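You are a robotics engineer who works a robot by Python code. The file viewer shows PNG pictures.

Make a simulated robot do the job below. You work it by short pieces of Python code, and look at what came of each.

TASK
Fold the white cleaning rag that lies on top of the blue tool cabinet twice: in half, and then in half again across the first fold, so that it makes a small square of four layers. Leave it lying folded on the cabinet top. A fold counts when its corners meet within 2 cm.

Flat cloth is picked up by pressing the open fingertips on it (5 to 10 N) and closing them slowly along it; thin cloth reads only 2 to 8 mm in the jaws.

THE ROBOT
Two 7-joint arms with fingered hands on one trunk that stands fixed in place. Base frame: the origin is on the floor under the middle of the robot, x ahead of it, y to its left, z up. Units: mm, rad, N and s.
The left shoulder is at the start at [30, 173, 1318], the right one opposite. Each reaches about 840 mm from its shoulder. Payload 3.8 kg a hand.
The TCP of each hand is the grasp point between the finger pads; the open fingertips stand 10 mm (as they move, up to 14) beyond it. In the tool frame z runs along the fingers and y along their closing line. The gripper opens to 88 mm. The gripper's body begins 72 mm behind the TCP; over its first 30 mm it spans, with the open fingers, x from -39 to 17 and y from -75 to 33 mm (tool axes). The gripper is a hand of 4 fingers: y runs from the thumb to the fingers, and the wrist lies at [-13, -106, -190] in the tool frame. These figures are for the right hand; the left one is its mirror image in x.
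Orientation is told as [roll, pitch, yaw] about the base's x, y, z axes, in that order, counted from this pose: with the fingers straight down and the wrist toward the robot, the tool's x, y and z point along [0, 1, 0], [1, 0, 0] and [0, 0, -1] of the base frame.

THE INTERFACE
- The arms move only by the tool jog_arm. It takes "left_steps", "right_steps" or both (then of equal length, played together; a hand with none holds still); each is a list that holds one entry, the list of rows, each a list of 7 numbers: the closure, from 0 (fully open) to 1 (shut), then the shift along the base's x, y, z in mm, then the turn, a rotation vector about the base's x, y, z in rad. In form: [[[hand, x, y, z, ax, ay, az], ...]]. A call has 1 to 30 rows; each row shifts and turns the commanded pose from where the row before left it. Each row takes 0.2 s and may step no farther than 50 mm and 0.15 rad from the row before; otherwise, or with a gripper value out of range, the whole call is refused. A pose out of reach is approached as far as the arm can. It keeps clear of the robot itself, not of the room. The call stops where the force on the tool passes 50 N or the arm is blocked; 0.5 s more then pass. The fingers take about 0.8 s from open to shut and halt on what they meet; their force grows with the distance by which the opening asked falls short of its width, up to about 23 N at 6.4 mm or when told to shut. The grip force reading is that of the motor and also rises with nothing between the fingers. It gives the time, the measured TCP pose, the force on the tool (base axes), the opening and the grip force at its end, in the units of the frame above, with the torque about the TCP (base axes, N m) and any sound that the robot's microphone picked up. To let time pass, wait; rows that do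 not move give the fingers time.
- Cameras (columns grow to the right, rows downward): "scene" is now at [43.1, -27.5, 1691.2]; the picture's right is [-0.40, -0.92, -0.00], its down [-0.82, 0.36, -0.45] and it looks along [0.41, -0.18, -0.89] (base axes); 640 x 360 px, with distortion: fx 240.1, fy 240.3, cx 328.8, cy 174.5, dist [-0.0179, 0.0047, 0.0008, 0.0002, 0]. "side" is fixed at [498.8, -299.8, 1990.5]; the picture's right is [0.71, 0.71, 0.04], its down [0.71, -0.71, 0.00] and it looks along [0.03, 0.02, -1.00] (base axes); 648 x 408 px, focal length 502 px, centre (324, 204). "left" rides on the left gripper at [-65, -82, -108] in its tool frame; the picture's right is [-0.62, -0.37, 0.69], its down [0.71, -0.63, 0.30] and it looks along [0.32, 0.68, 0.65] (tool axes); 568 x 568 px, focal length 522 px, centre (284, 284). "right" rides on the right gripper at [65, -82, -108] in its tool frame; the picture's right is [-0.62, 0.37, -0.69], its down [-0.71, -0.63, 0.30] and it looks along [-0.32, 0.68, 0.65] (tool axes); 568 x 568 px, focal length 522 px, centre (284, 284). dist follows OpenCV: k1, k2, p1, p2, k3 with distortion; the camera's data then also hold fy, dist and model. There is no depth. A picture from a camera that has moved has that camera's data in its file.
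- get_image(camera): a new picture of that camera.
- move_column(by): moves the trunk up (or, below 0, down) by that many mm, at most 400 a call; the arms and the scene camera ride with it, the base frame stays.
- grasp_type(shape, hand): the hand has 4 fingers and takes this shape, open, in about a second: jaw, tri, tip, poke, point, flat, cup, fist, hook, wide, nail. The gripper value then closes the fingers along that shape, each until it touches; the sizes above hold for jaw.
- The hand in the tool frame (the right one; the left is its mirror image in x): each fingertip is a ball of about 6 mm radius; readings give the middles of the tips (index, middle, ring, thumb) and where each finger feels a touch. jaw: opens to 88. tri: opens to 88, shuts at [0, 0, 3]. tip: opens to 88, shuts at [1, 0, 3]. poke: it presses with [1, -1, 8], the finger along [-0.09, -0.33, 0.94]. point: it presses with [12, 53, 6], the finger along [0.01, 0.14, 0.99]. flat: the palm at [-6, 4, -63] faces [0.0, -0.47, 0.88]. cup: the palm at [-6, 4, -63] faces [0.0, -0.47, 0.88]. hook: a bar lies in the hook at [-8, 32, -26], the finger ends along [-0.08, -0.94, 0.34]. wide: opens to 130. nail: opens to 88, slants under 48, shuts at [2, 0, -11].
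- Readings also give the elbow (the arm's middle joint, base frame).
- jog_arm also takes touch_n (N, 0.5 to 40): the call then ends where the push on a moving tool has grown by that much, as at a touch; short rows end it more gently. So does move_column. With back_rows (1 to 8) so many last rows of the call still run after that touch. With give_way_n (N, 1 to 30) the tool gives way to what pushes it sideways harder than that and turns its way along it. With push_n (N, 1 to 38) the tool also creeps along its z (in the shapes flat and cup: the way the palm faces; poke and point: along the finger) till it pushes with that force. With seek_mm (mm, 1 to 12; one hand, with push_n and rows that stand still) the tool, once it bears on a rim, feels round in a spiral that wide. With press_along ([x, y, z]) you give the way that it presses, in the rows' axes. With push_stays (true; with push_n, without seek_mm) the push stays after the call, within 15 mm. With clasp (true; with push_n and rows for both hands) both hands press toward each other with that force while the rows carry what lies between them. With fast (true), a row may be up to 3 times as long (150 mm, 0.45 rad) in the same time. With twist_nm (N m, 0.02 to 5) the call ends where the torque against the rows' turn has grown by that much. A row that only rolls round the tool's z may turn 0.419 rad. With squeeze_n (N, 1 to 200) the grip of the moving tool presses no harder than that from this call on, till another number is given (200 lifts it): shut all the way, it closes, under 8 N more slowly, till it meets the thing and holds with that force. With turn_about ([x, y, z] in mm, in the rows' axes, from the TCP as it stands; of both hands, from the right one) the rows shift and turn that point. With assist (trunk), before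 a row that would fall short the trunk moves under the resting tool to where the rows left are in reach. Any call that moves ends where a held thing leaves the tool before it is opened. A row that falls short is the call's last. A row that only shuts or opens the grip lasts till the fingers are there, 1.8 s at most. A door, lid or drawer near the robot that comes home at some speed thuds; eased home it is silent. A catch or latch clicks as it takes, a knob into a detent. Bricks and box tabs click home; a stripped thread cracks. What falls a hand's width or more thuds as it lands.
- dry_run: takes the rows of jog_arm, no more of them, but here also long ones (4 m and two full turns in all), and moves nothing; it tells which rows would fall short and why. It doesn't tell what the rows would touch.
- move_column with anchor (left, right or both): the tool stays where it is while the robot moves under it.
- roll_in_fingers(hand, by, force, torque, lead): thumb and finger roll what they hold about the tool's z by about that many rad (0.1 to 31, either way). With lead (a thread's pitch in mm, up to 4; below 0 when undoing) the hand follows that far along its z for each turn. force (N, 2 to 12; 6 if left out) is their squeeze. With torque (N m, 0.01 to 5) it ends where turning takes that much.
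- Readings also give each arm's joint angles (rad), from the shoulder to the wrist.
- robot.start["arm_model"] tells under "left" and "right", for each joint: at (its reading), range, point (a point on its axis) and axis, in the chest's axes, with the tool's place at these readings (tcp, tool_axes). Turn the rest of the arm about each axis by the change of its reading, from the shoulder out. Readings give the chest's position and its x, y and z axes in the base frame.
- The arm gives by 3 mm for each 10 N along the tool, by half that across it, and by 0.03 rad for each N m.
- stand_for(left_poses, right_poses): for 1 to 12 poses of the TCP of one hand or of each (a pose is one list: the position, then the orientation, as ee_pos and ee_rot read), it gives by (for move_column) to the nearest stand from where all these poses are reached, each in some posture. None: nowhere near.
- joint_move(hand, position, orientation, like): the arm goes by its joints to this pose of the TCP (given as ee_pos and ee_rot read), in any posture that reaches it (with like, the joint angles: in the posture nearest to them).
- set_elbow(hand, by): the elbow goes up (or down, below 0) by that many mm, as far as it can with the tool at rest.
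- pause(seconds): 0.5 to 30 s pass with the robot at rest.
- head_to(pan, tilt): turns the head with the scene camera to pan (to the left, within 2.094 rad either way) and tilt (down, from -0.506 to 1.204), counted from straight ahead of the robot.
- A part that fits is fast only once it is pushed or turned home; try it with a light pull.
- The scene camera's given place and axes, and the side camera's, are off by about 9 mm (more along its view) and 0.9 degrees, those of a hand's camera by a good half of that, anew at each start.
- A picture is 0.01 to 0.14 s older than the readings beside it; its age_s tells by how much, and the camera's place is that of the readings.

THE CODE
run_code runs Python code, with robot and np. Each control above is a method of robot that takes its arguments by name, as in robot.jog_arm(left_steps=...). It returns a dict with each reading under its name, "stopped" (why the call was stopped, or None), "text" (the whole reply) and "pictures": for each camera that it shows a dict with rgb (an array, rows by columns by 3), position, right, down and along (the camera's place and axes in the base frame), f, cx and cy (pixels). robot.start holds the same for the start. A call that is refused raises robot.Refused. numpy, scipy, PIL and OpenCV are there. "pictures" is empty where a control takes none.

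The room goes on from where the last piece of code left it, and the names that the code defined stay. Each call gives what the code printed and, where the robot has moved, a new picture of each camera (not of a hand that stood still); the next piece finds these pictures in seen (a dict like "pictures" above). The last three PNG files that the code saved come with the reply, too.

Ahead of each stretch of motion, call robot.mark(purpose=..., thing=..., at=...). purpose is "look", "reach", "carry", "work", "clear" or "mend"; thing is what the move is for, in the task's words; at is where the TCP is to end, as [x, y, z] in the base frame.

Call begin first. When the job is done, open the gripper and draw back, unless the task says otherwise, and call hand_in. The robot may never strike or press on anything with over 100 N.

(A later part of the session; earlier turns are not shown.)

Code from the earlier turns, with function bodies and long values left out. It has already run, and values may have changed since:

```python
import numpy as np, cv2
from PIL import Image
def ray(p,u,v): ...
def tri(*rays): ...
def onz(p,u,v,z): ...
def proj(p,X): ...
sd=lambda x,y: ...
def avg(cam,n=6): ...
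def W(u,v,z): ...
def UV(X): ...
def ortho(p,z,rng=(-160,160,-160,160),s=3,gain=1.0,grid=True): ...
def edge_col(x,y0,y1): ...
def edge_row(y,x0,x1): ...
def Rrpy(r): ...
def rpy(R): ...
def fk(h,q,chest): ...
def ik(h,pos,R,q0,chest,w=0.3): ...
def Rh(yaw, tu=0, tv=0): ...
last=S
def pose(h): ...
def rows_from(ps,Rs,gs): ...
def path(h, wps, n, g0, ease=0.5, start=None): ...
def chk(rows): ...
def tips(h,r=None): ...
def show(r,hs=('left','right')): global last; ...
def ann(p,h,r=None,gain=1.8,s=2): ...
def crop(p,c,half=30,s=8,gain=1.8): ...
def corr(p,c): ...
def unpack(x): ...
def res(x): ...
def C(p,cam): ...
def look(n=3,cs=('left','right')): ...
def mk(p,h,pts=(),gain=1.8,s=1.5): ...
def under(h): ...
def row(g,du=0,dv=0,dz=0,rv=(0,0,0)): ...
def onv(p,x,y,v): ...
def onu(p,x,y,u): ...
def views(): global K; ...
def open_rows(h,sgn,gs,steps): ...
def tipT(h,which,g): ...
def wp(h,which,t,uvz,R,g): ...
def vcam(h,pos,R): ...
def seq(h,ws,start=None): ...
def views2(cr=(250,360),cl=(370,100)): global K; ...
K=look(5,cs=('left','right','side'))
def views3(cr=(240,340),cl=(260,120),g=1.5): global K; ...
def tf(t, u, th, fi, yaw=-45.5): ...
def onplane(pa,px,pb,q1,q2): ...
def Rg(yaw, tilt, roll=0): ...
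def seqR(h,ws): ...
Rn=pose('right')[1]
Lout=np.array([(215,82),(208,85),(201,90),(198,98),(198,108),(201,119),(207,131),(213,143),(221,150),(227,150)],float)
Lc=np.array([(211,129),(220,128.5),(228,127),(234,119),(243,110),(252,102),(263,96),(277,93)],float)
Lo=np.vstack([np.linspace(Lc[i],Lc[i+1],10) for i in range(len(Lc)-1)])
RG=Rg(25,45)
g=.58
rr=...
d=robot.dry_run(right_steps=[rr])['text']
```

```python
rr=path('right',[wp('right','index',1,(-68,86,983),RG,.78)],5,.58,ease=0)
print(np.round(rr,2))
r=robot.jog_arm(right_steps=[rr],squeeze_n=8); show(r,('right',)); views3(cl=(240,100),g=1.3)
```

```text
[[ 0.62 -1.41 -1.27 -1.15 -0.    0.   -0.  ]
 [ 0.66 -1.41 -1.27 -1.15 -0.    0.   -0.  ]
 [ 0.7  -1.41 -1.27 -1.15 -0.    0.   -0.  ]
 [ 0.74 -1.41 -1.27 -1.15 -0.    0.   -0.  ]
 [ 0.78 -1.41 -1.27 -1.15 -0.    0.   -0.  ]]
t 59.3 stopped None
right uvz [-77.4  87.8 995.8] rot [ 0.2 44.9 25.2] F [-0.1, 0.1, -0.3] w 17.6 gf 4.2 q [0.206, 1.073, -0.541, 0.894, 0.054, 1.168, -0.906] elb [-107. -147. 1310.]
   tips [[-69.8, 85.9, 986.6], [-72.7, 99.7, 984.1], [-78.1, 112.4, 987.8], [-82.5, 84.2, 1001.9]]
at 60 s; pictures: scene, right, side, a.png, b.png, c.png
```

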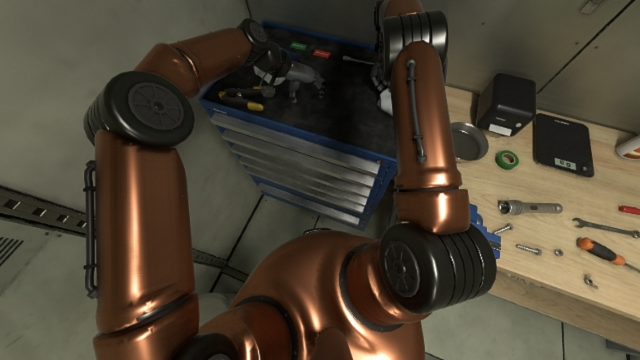

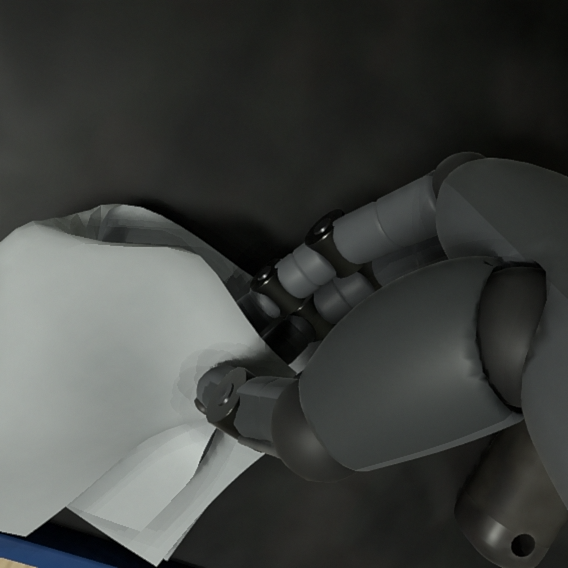

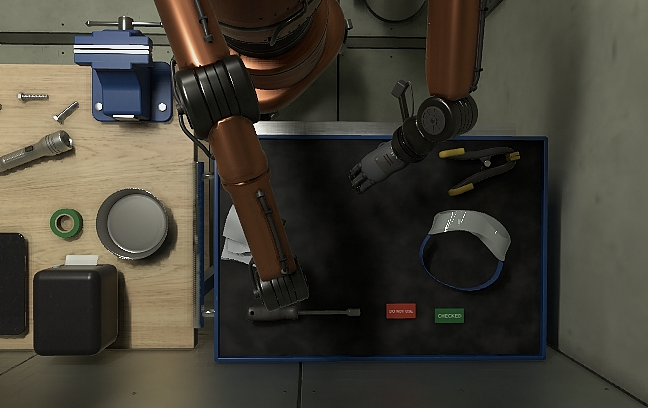

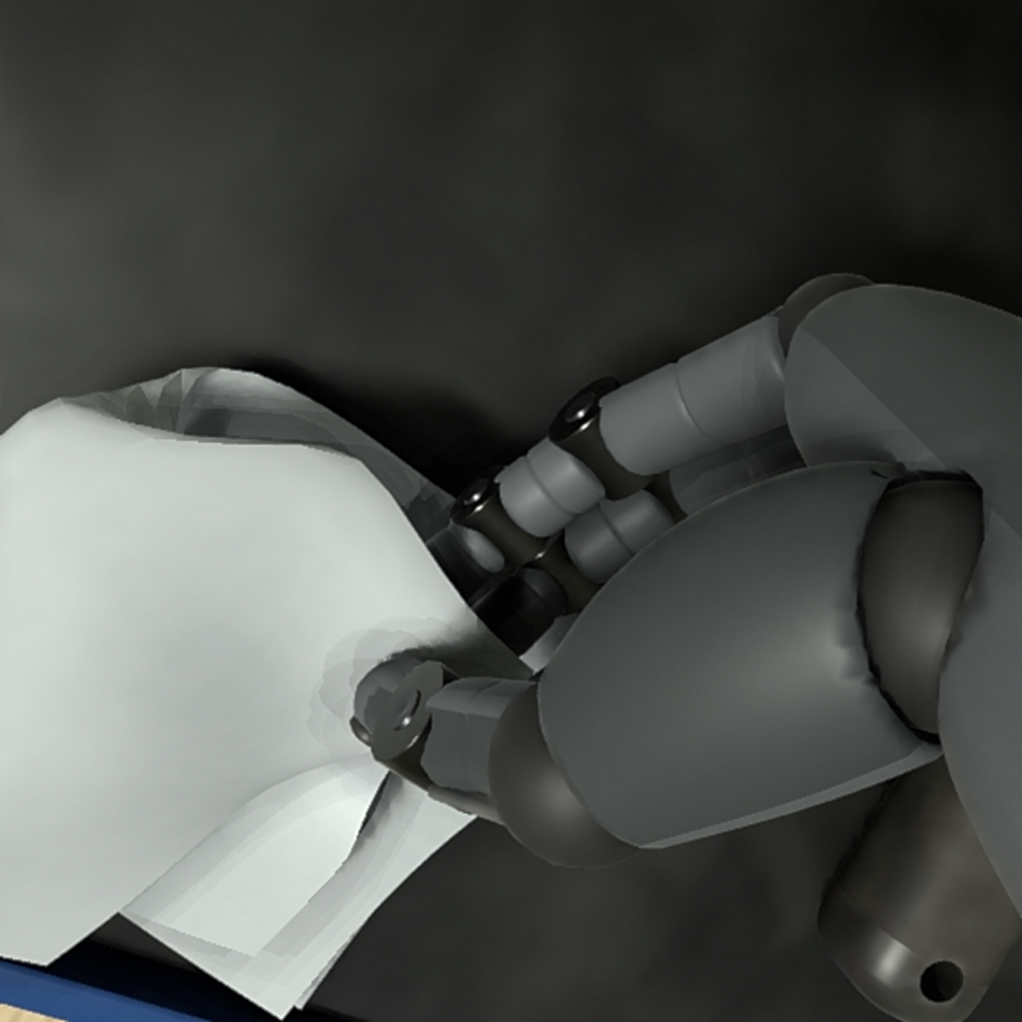

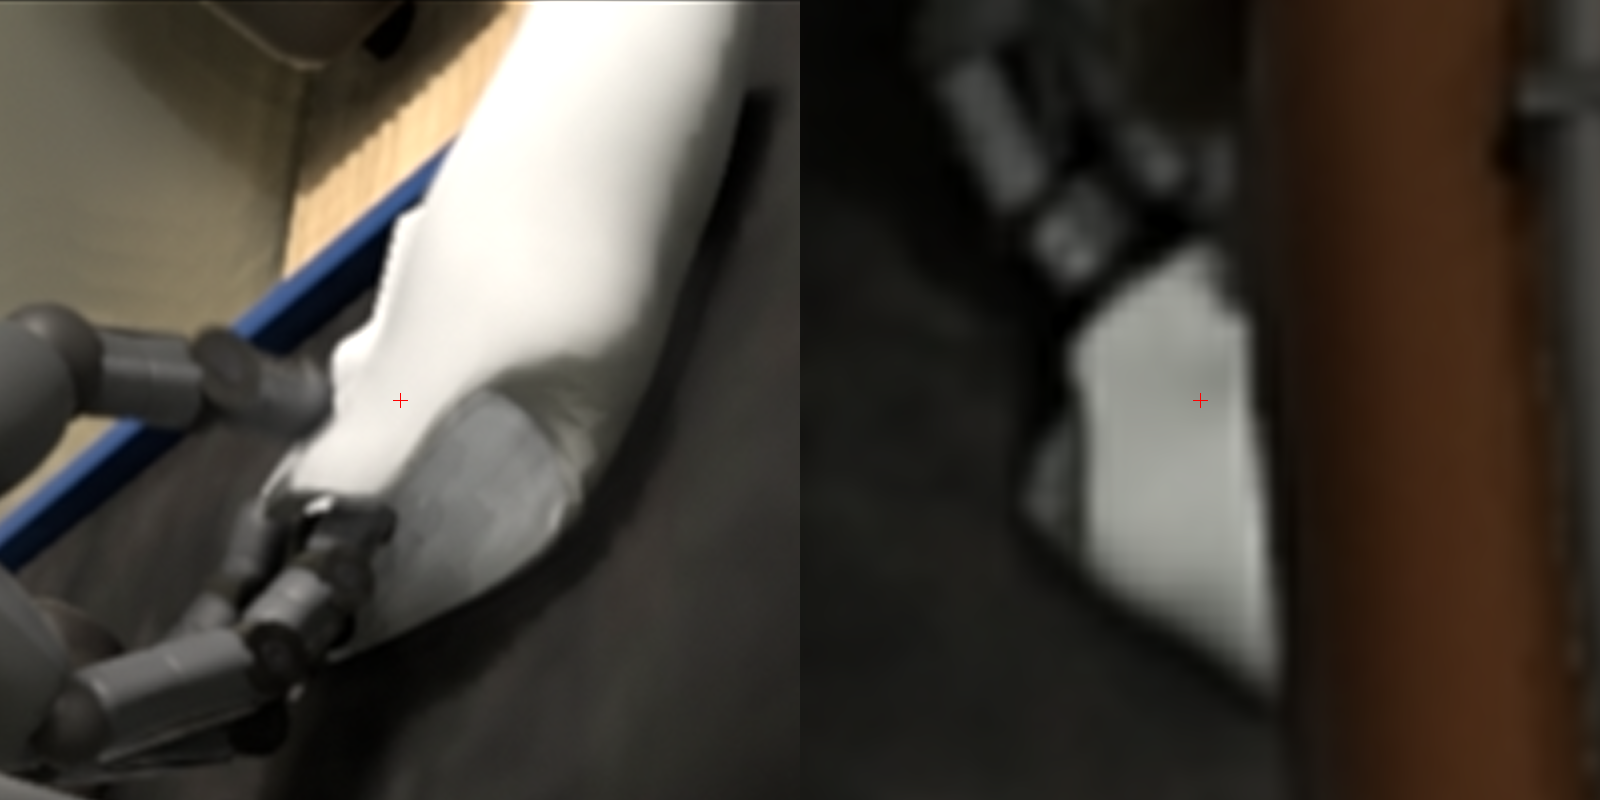

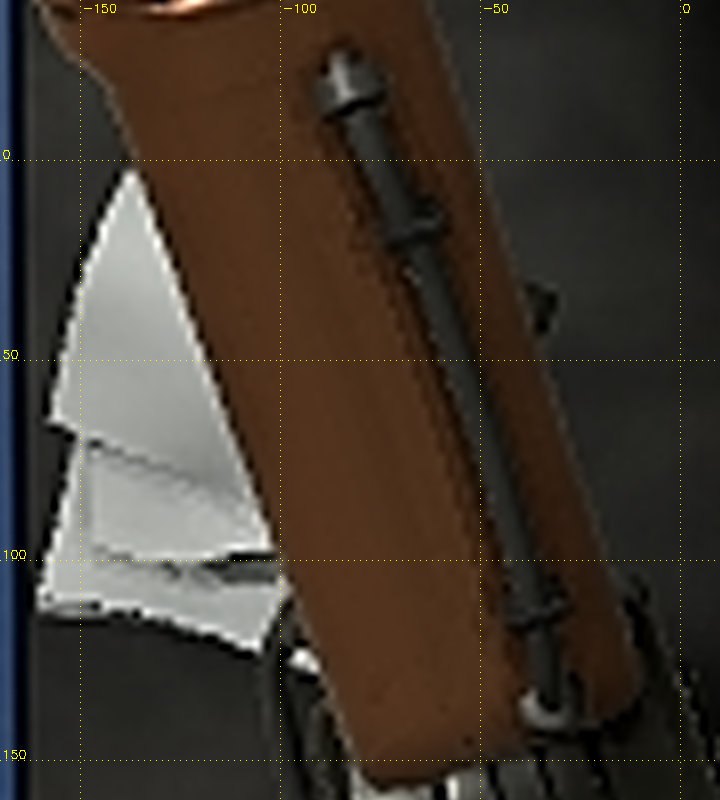

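```python
print(last['right_fingertips'])
robot.mark(purpose='mend',thing='white cleaning rag',at=[float(x) for x in W(-76,108,1026)])
rr=[row(.88),row(1),row(1)]+path('right',[(.5,W(-75,93,1018),Rg(29,45),1),(1,W(-76,108,1026),Rg(34,45),1)],7,1,ease=.3)
d=robot.dry_run(right_steps=[rr])['text']; print(d)
if d.startswith('every row'):
    r=robot.jog_arm(right_steps=[rr],squeeze_n=8); show(r,('right',)); views3(cl=(240,100),g=1.3)
```

```text
[[4.4, 11.1, 2.0], [-9.6, 14.2, 2.3], [-23.4, 11.0, 0.2], [1.6, -8.6, 0.0]]
every row is in reach
right fingertips at the last pose, as now bent (base frame): [[523.0, -443.0, 1018.0], [532.0, -454.0, 1017.0], [538.0, -467.0, 1022.0], [513.0, -456.0, 1034.0]]
t 62.1 stopped None
right uvz [ -73.9  108.5 1026.1] rot [-0.1 45.2 34. ] F [0.8, -0.2, -0.3] w 8.8 gf 7.5 q [0.229, 1.094, -0.517, 0.733, 0.017, 1.285, -1.038] elb [-108. -142. 1302.]
   tips [[-68.7, 105.2, 1018.7], [-70.6, 118.1, 1018.0], [-75.6, 131.9, 1022.5], [-79.6, 106.9, 1031.4]]
at 62 s; pictures: scene, right, side, a.png, b.png, c.png
```

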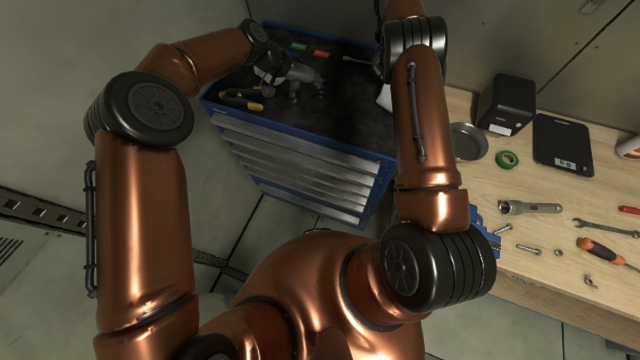

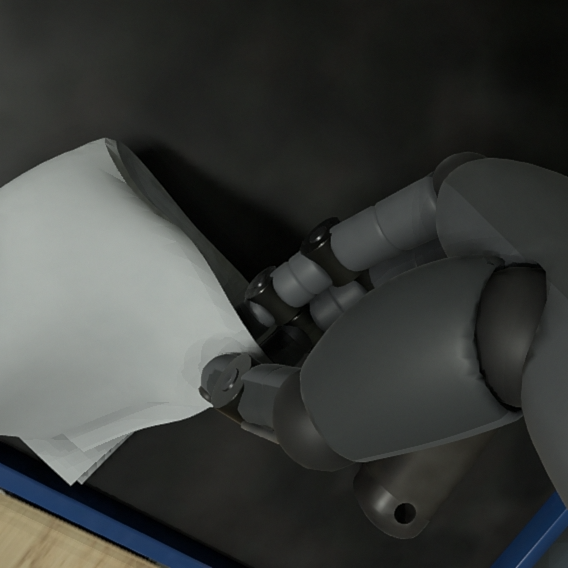

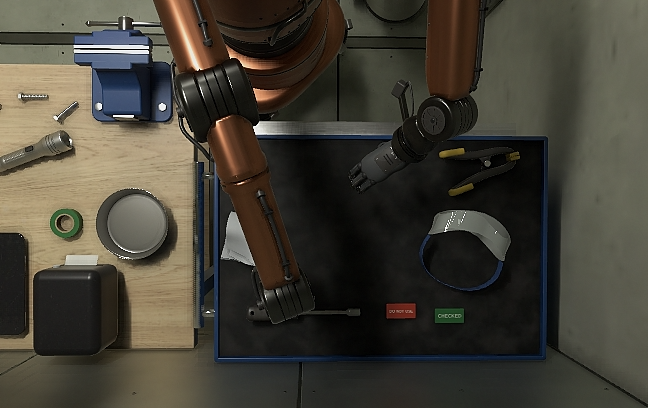

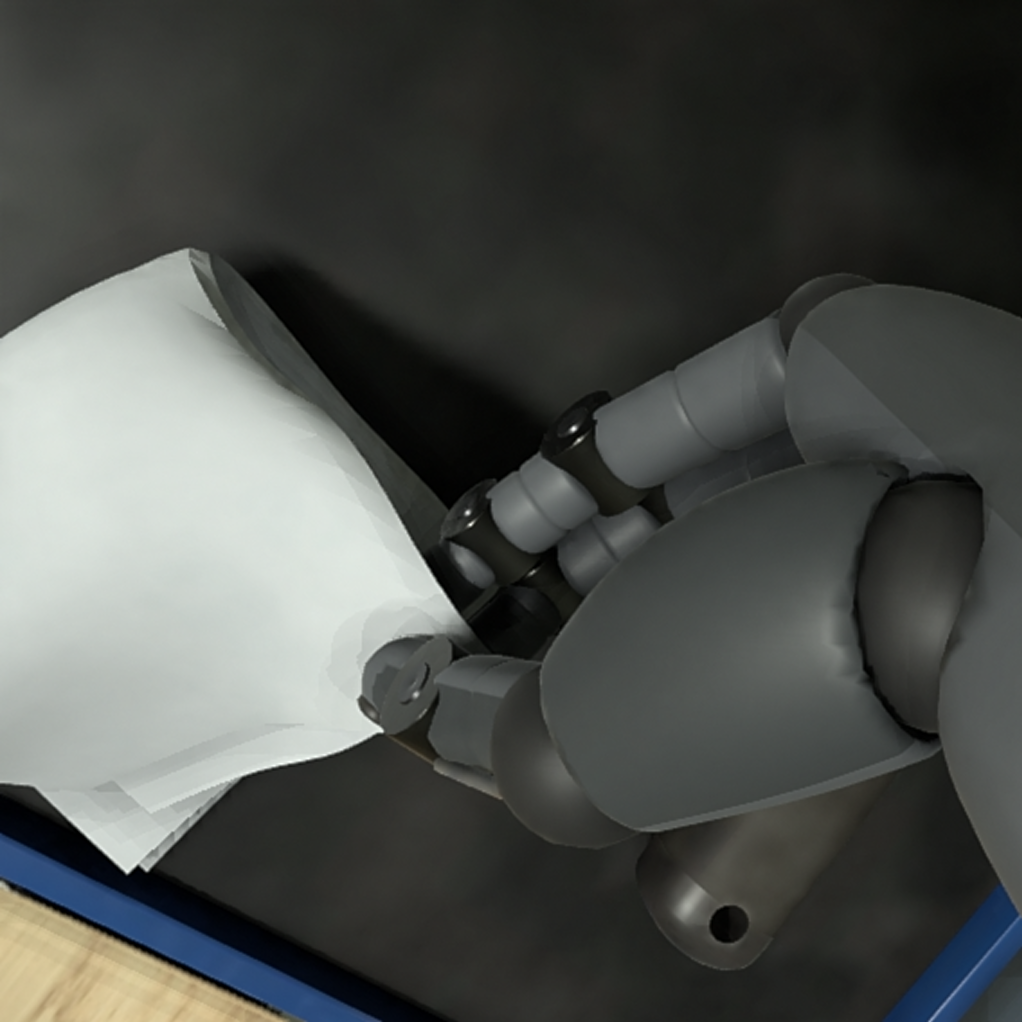

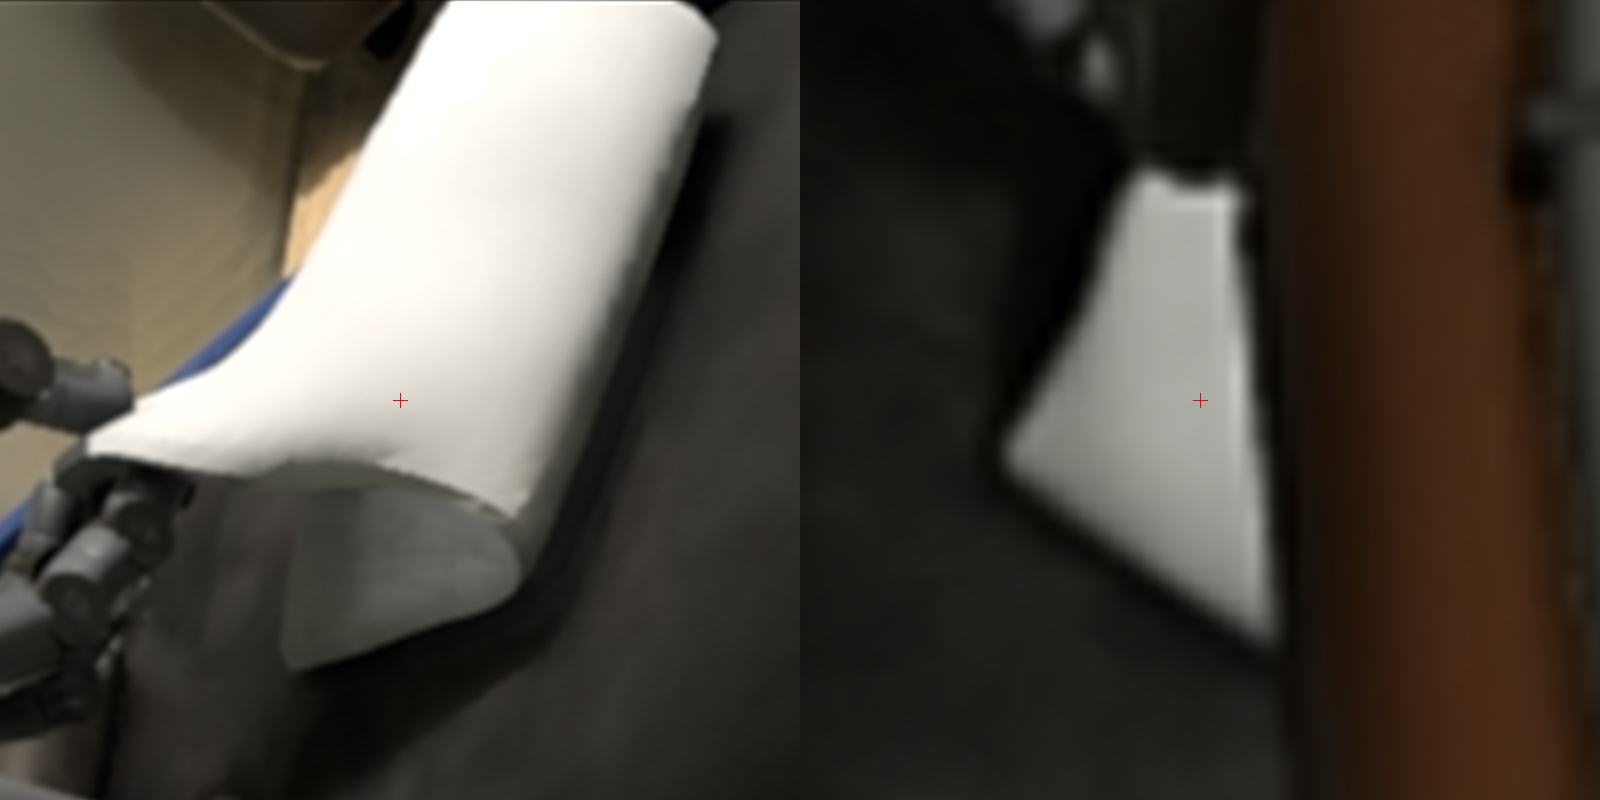

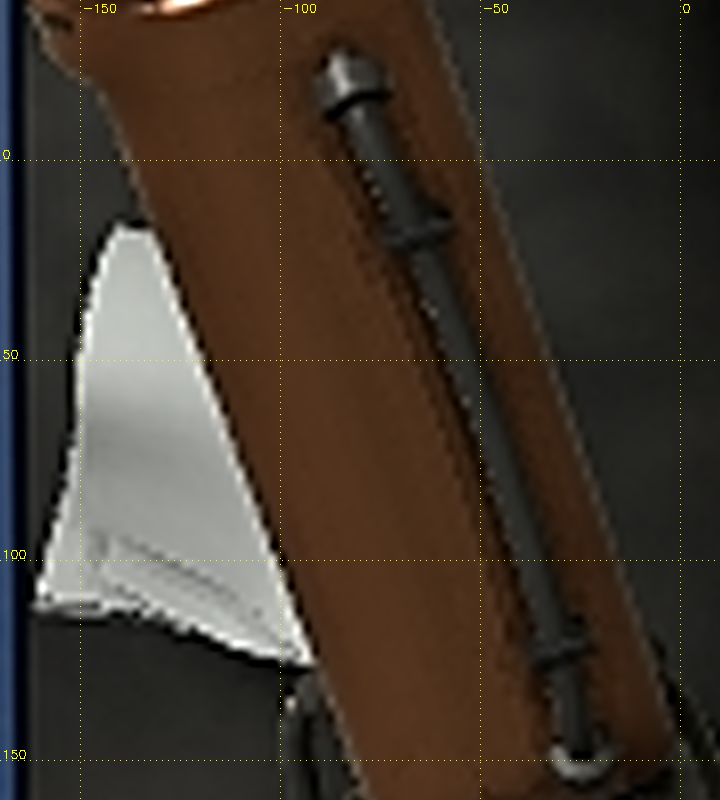

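```python
Image.fromarray(crop(K['right'],(140,400),140,4,1.3)[:, :]).save('a.png')
Image.fromarray(crop(K['left'],(190,115),55,9,1.3)).save('b.png')
Rr=K['right']; Ls=K['left']; Sd=K['side']
def sidepx(u,v,z=972): return proj(Sd,W(u,v,z))
print('farcrease',UV(onz(Ls,213,167.5,966.5)).round(0))
print('C',UV(onz(Rr,72,485,971)).round(0),'D',UV(onz(Rr,81,484,968)).round(0))
X,e=tri(ray(Rr,80,452),ray(Sd,*sidepx(-143,104)));print('B',UV(X).round(0),e)
print('held corner',onplane(Ls,(162,111),Rr,(225,295),(265,358)),[onu(Ls,162,111,u).round(0) for u in (-58,-62,-66,-70)])
X,e=tri(ray(Rr,105,138),ray(Ls,271,129));print('kink',UV(X).round(0),e)
Image.fromarray(ortho(Sd,985,rng=(-175,-75,0,140),s=7,gain=1.15)).save('c.png')
```

```text
farcrease [-67. 136. 966.]
C [-163.  109.  971.] D [-163.  112.  968.]
B [-141.  101.  986.] [1.1, 1.1]
held corner [ -66.  104. 1032.] [array([ -58.,   94., 1036.]), array([ -62.,   99., 1034.]), array([ -66.,  104., 1032.]), array([ -70.,  109., 1030.])]
kink [-52.  47. 981.] [0.0, 0.0]
at 62 s; pictures: a.png, b.png, c.png
```

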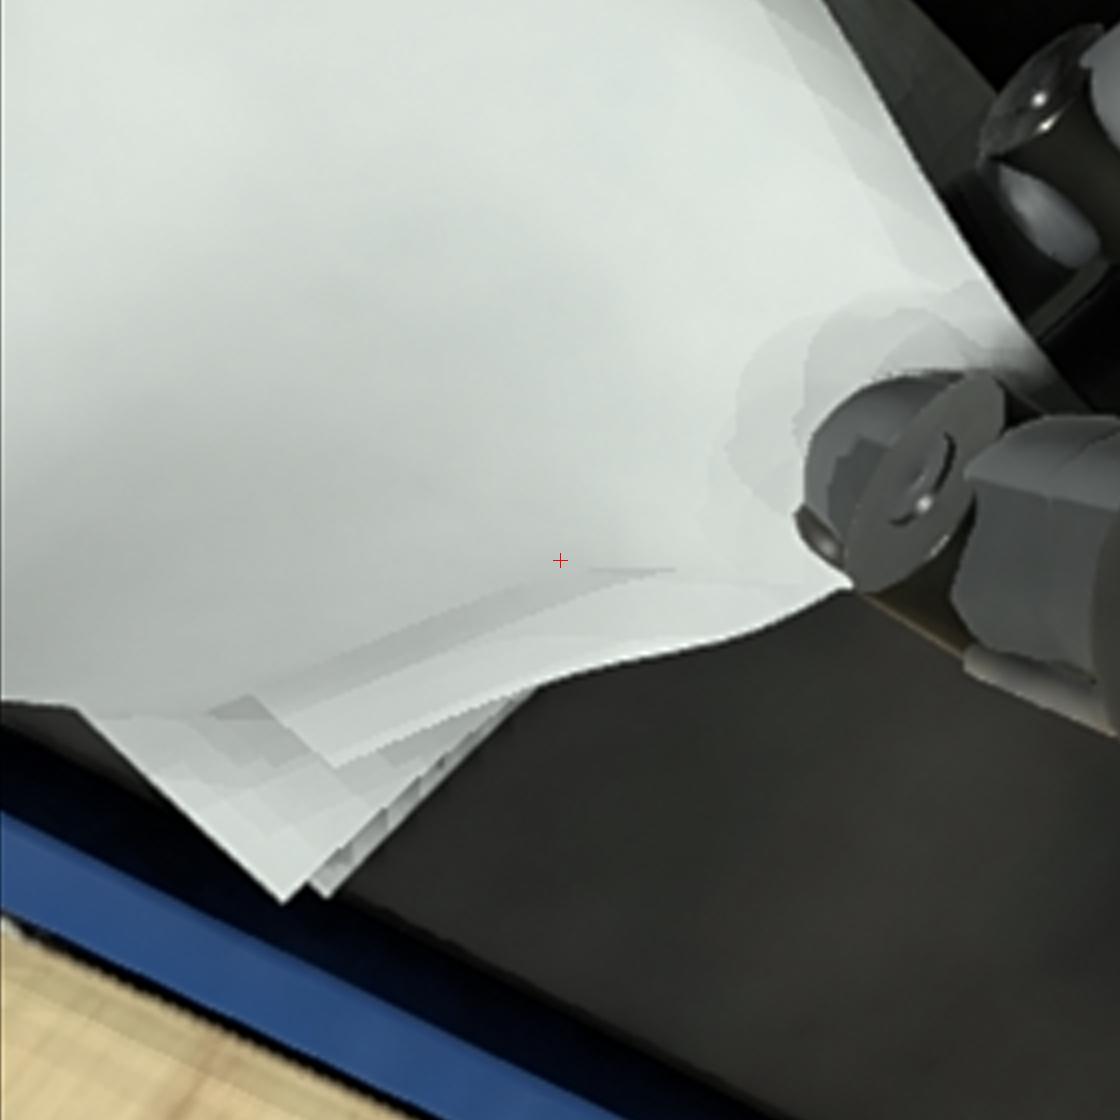

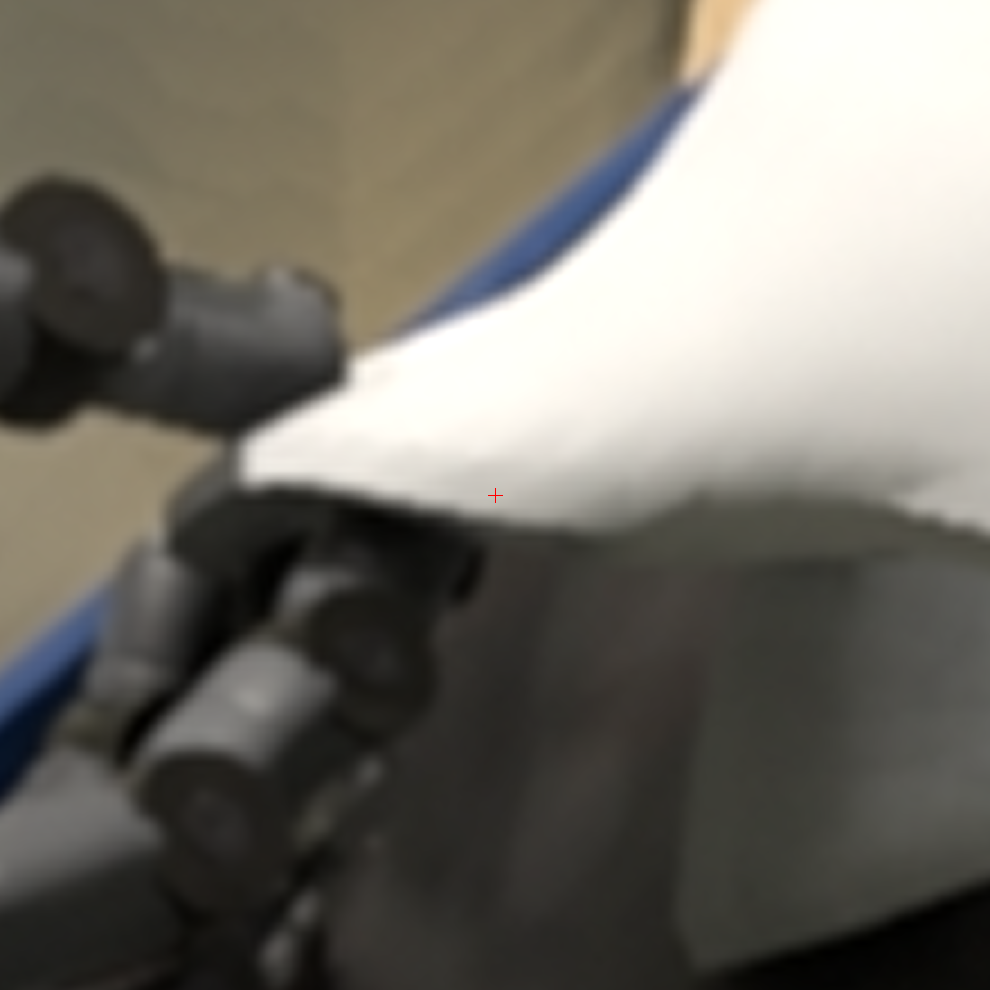

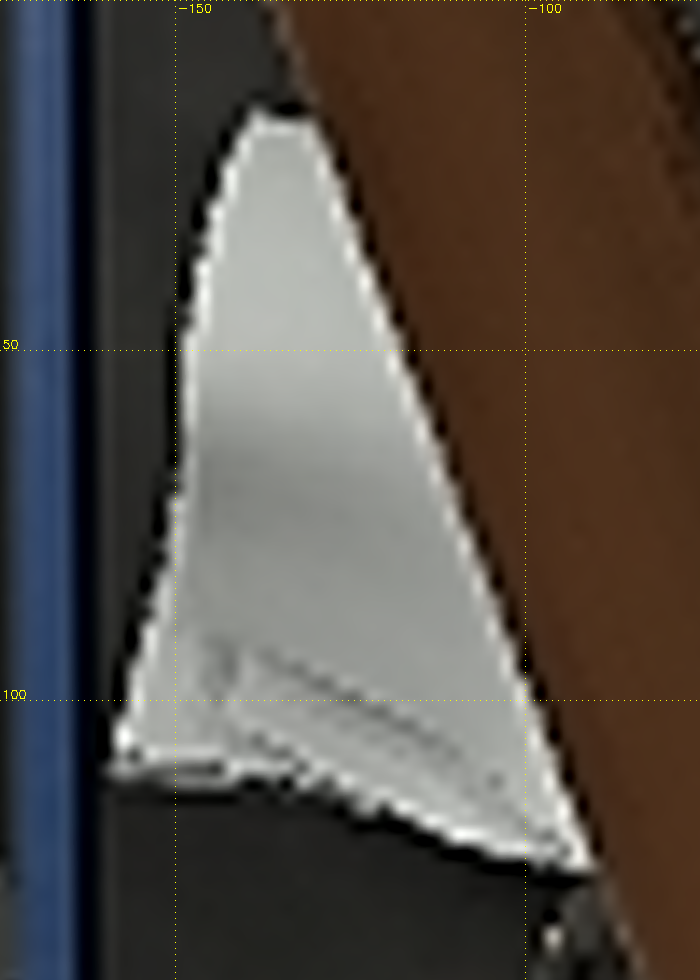

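```python
robot.mark(purpose='mend',thing='white cleaning rag',at=[float(x) for x in W(-80,125,993)])
rr=path('right',[(.45,W(-77,118,1012),Rg(36,45),1),(1,W(-80,125,994),Rg(37,46),1)],8,1,ease=.3)
d=robot.dry_run(right_steps=[rr])['text']; print(d)
if d.startswith('every row'):
    r=robot.jog_arm(right_steps=[rr]); show(r,('right',)); views3(cl=(240,100),g=1.3)
    Image.fromarray(ortho(K['side'],980,rng=(-175,-65,0,150),s=7,gain=1.15)).save('c.png')
```

```text
every row is in reach
right fingertips at the last pose, as now bent (base frame): [[527.0, -461.0, 987.0], [537.0, -471.0, 987.0], [544.0, -483.0, 991.0], [522.0, -470.0, 1000.0]]
t 64.2 stopped None
right uvz [-81.5 125.7 996.1] rot [-0.1 45.7 36.5] F [0.3, 0.5, 0.1] w 8.9 gf 7.4 q [0.302, 1.208, -0.497, 0.567, 0.014, 1.316, -1.091] elb [-110. -132. 1258.]
   tips [[-76.6, 122.0, 988.6], [-77.9, 135.1, 988.0], [-82.3, 149.1, 992.5], [-87.3, 124.3, 1001.4]]
at 64 s; pictures: scene, right, side, a.png, b.png, c.png
```

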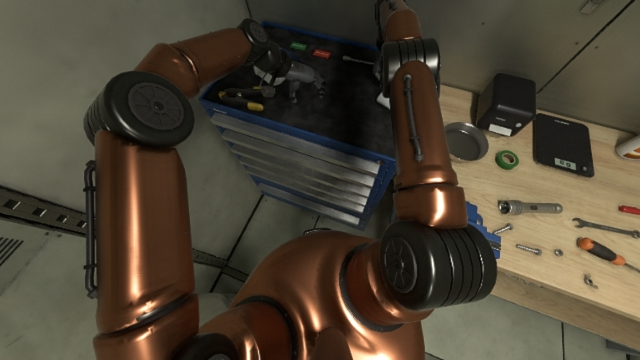

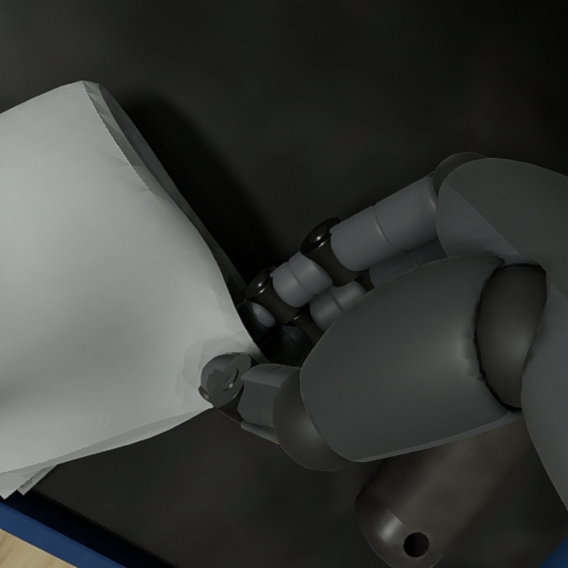

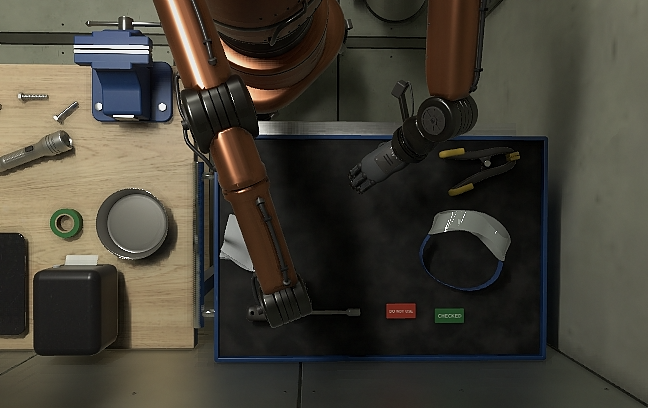

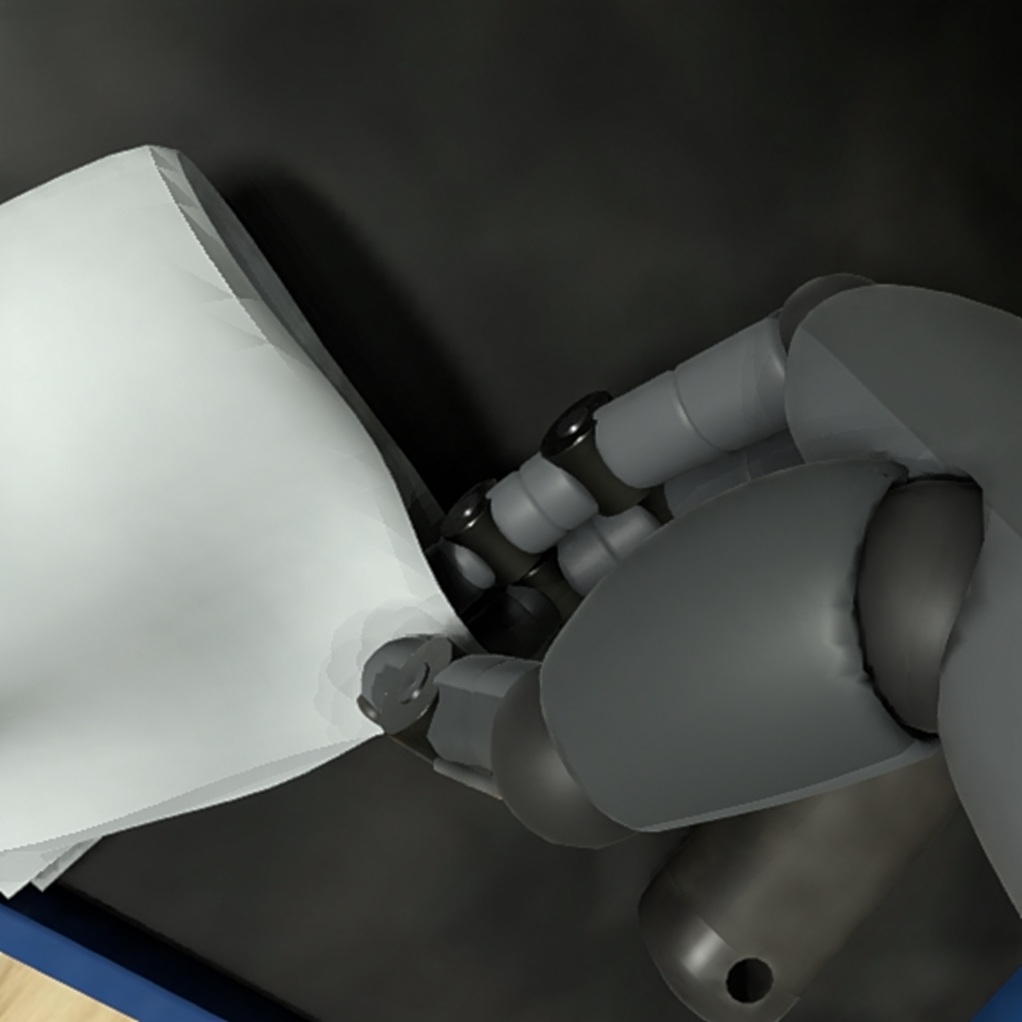

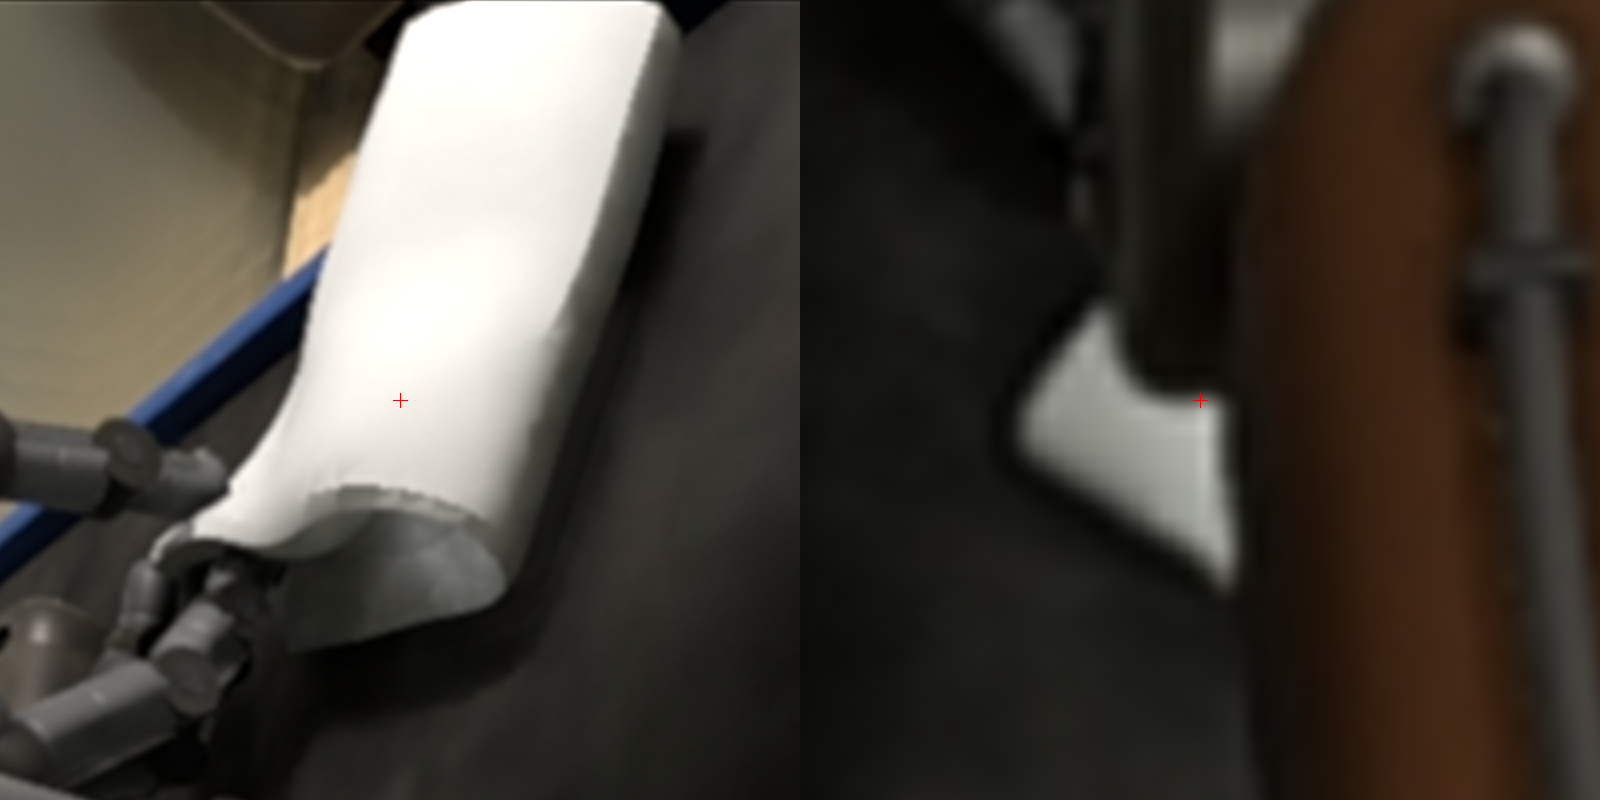

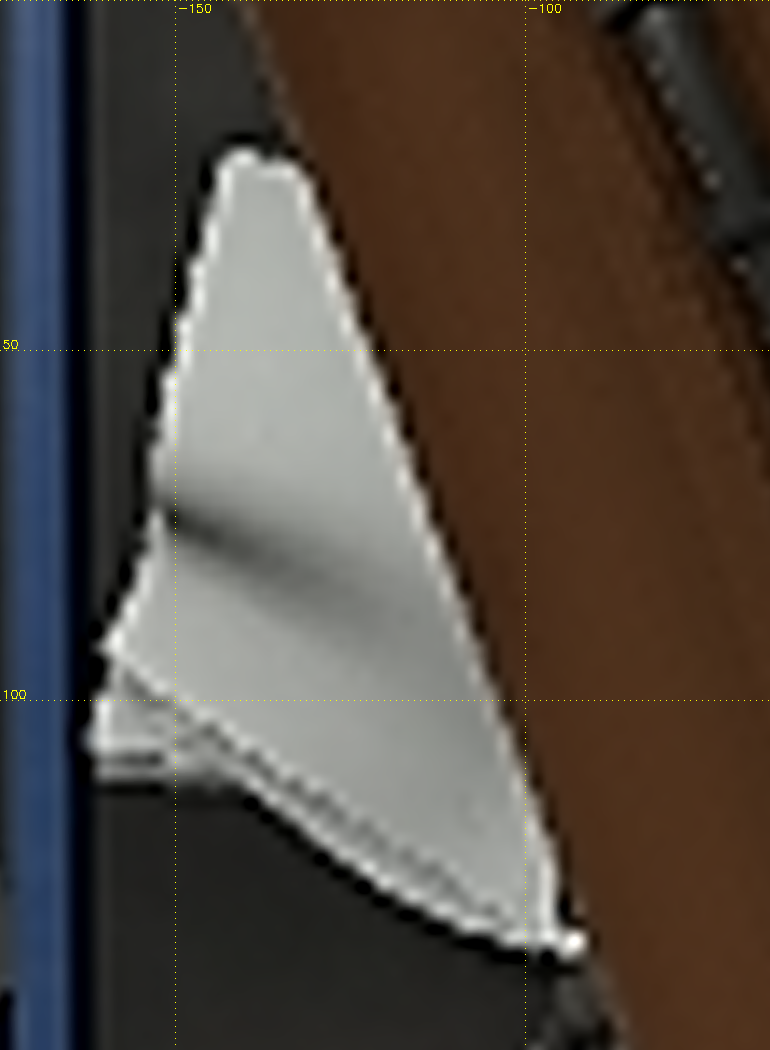

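```python
print('farcrease',UV(onz(K['left'],211,162.5,966.5)).round(0))
robot.mark(purpose='mend',thing='white cleaning rag',at=[float(x) for x in W(-74,125,1001)])
rr=path('right',[(.5,W(-76,124,1003),Rg(46,45),1),(1,W(-74,125,1001),Rg(56,46),1)],7,1,ease=.3)
d=robot.dry_run(right_steps=[rr])['text']; print(d)
def views4():
    views3(cl=(240,100),g=1.3)
    Image.fromarray(ortho(K['side'],980,rng=(-175,-45,0,160),s=6,gain=1.15)).save('c.png')
if d.startswith('every row'):
    r=robot.jog_arm(right_steps=[rr]); show(r,('right',)); views4()
```

```text
farcrease [-74. 140. 966.]
every row is in reach
right fingertips at the last pose, as now bent (base frame): [[530.0, -456.0, 992.0], [542.0, -462.0, 992.0], [553.0, -471.0, 996.0], [528.0, -466.0, 1005.0]]
t 66.1 stopped None
right uvz [ -74.1  125.2 1000.1] rot [-0.1 46.4 56.2] F [-0.2, 0.2, -0.4] w 8.9 gf 7.3 q [0.229, 1.108, -0.466, 0.792, -0.072, 1.164, -1.365] elb [-104. -148. 1300.]
   tips [[-70.7, 120.1, 992.6], [-67.6, 132.8, 991.9], [-66.9, 147.5, 996.5], [-80.4, 124.4, 1005.1]]
at 66 s; pictures: scene, right, side, a.png, b.png, c.png
```

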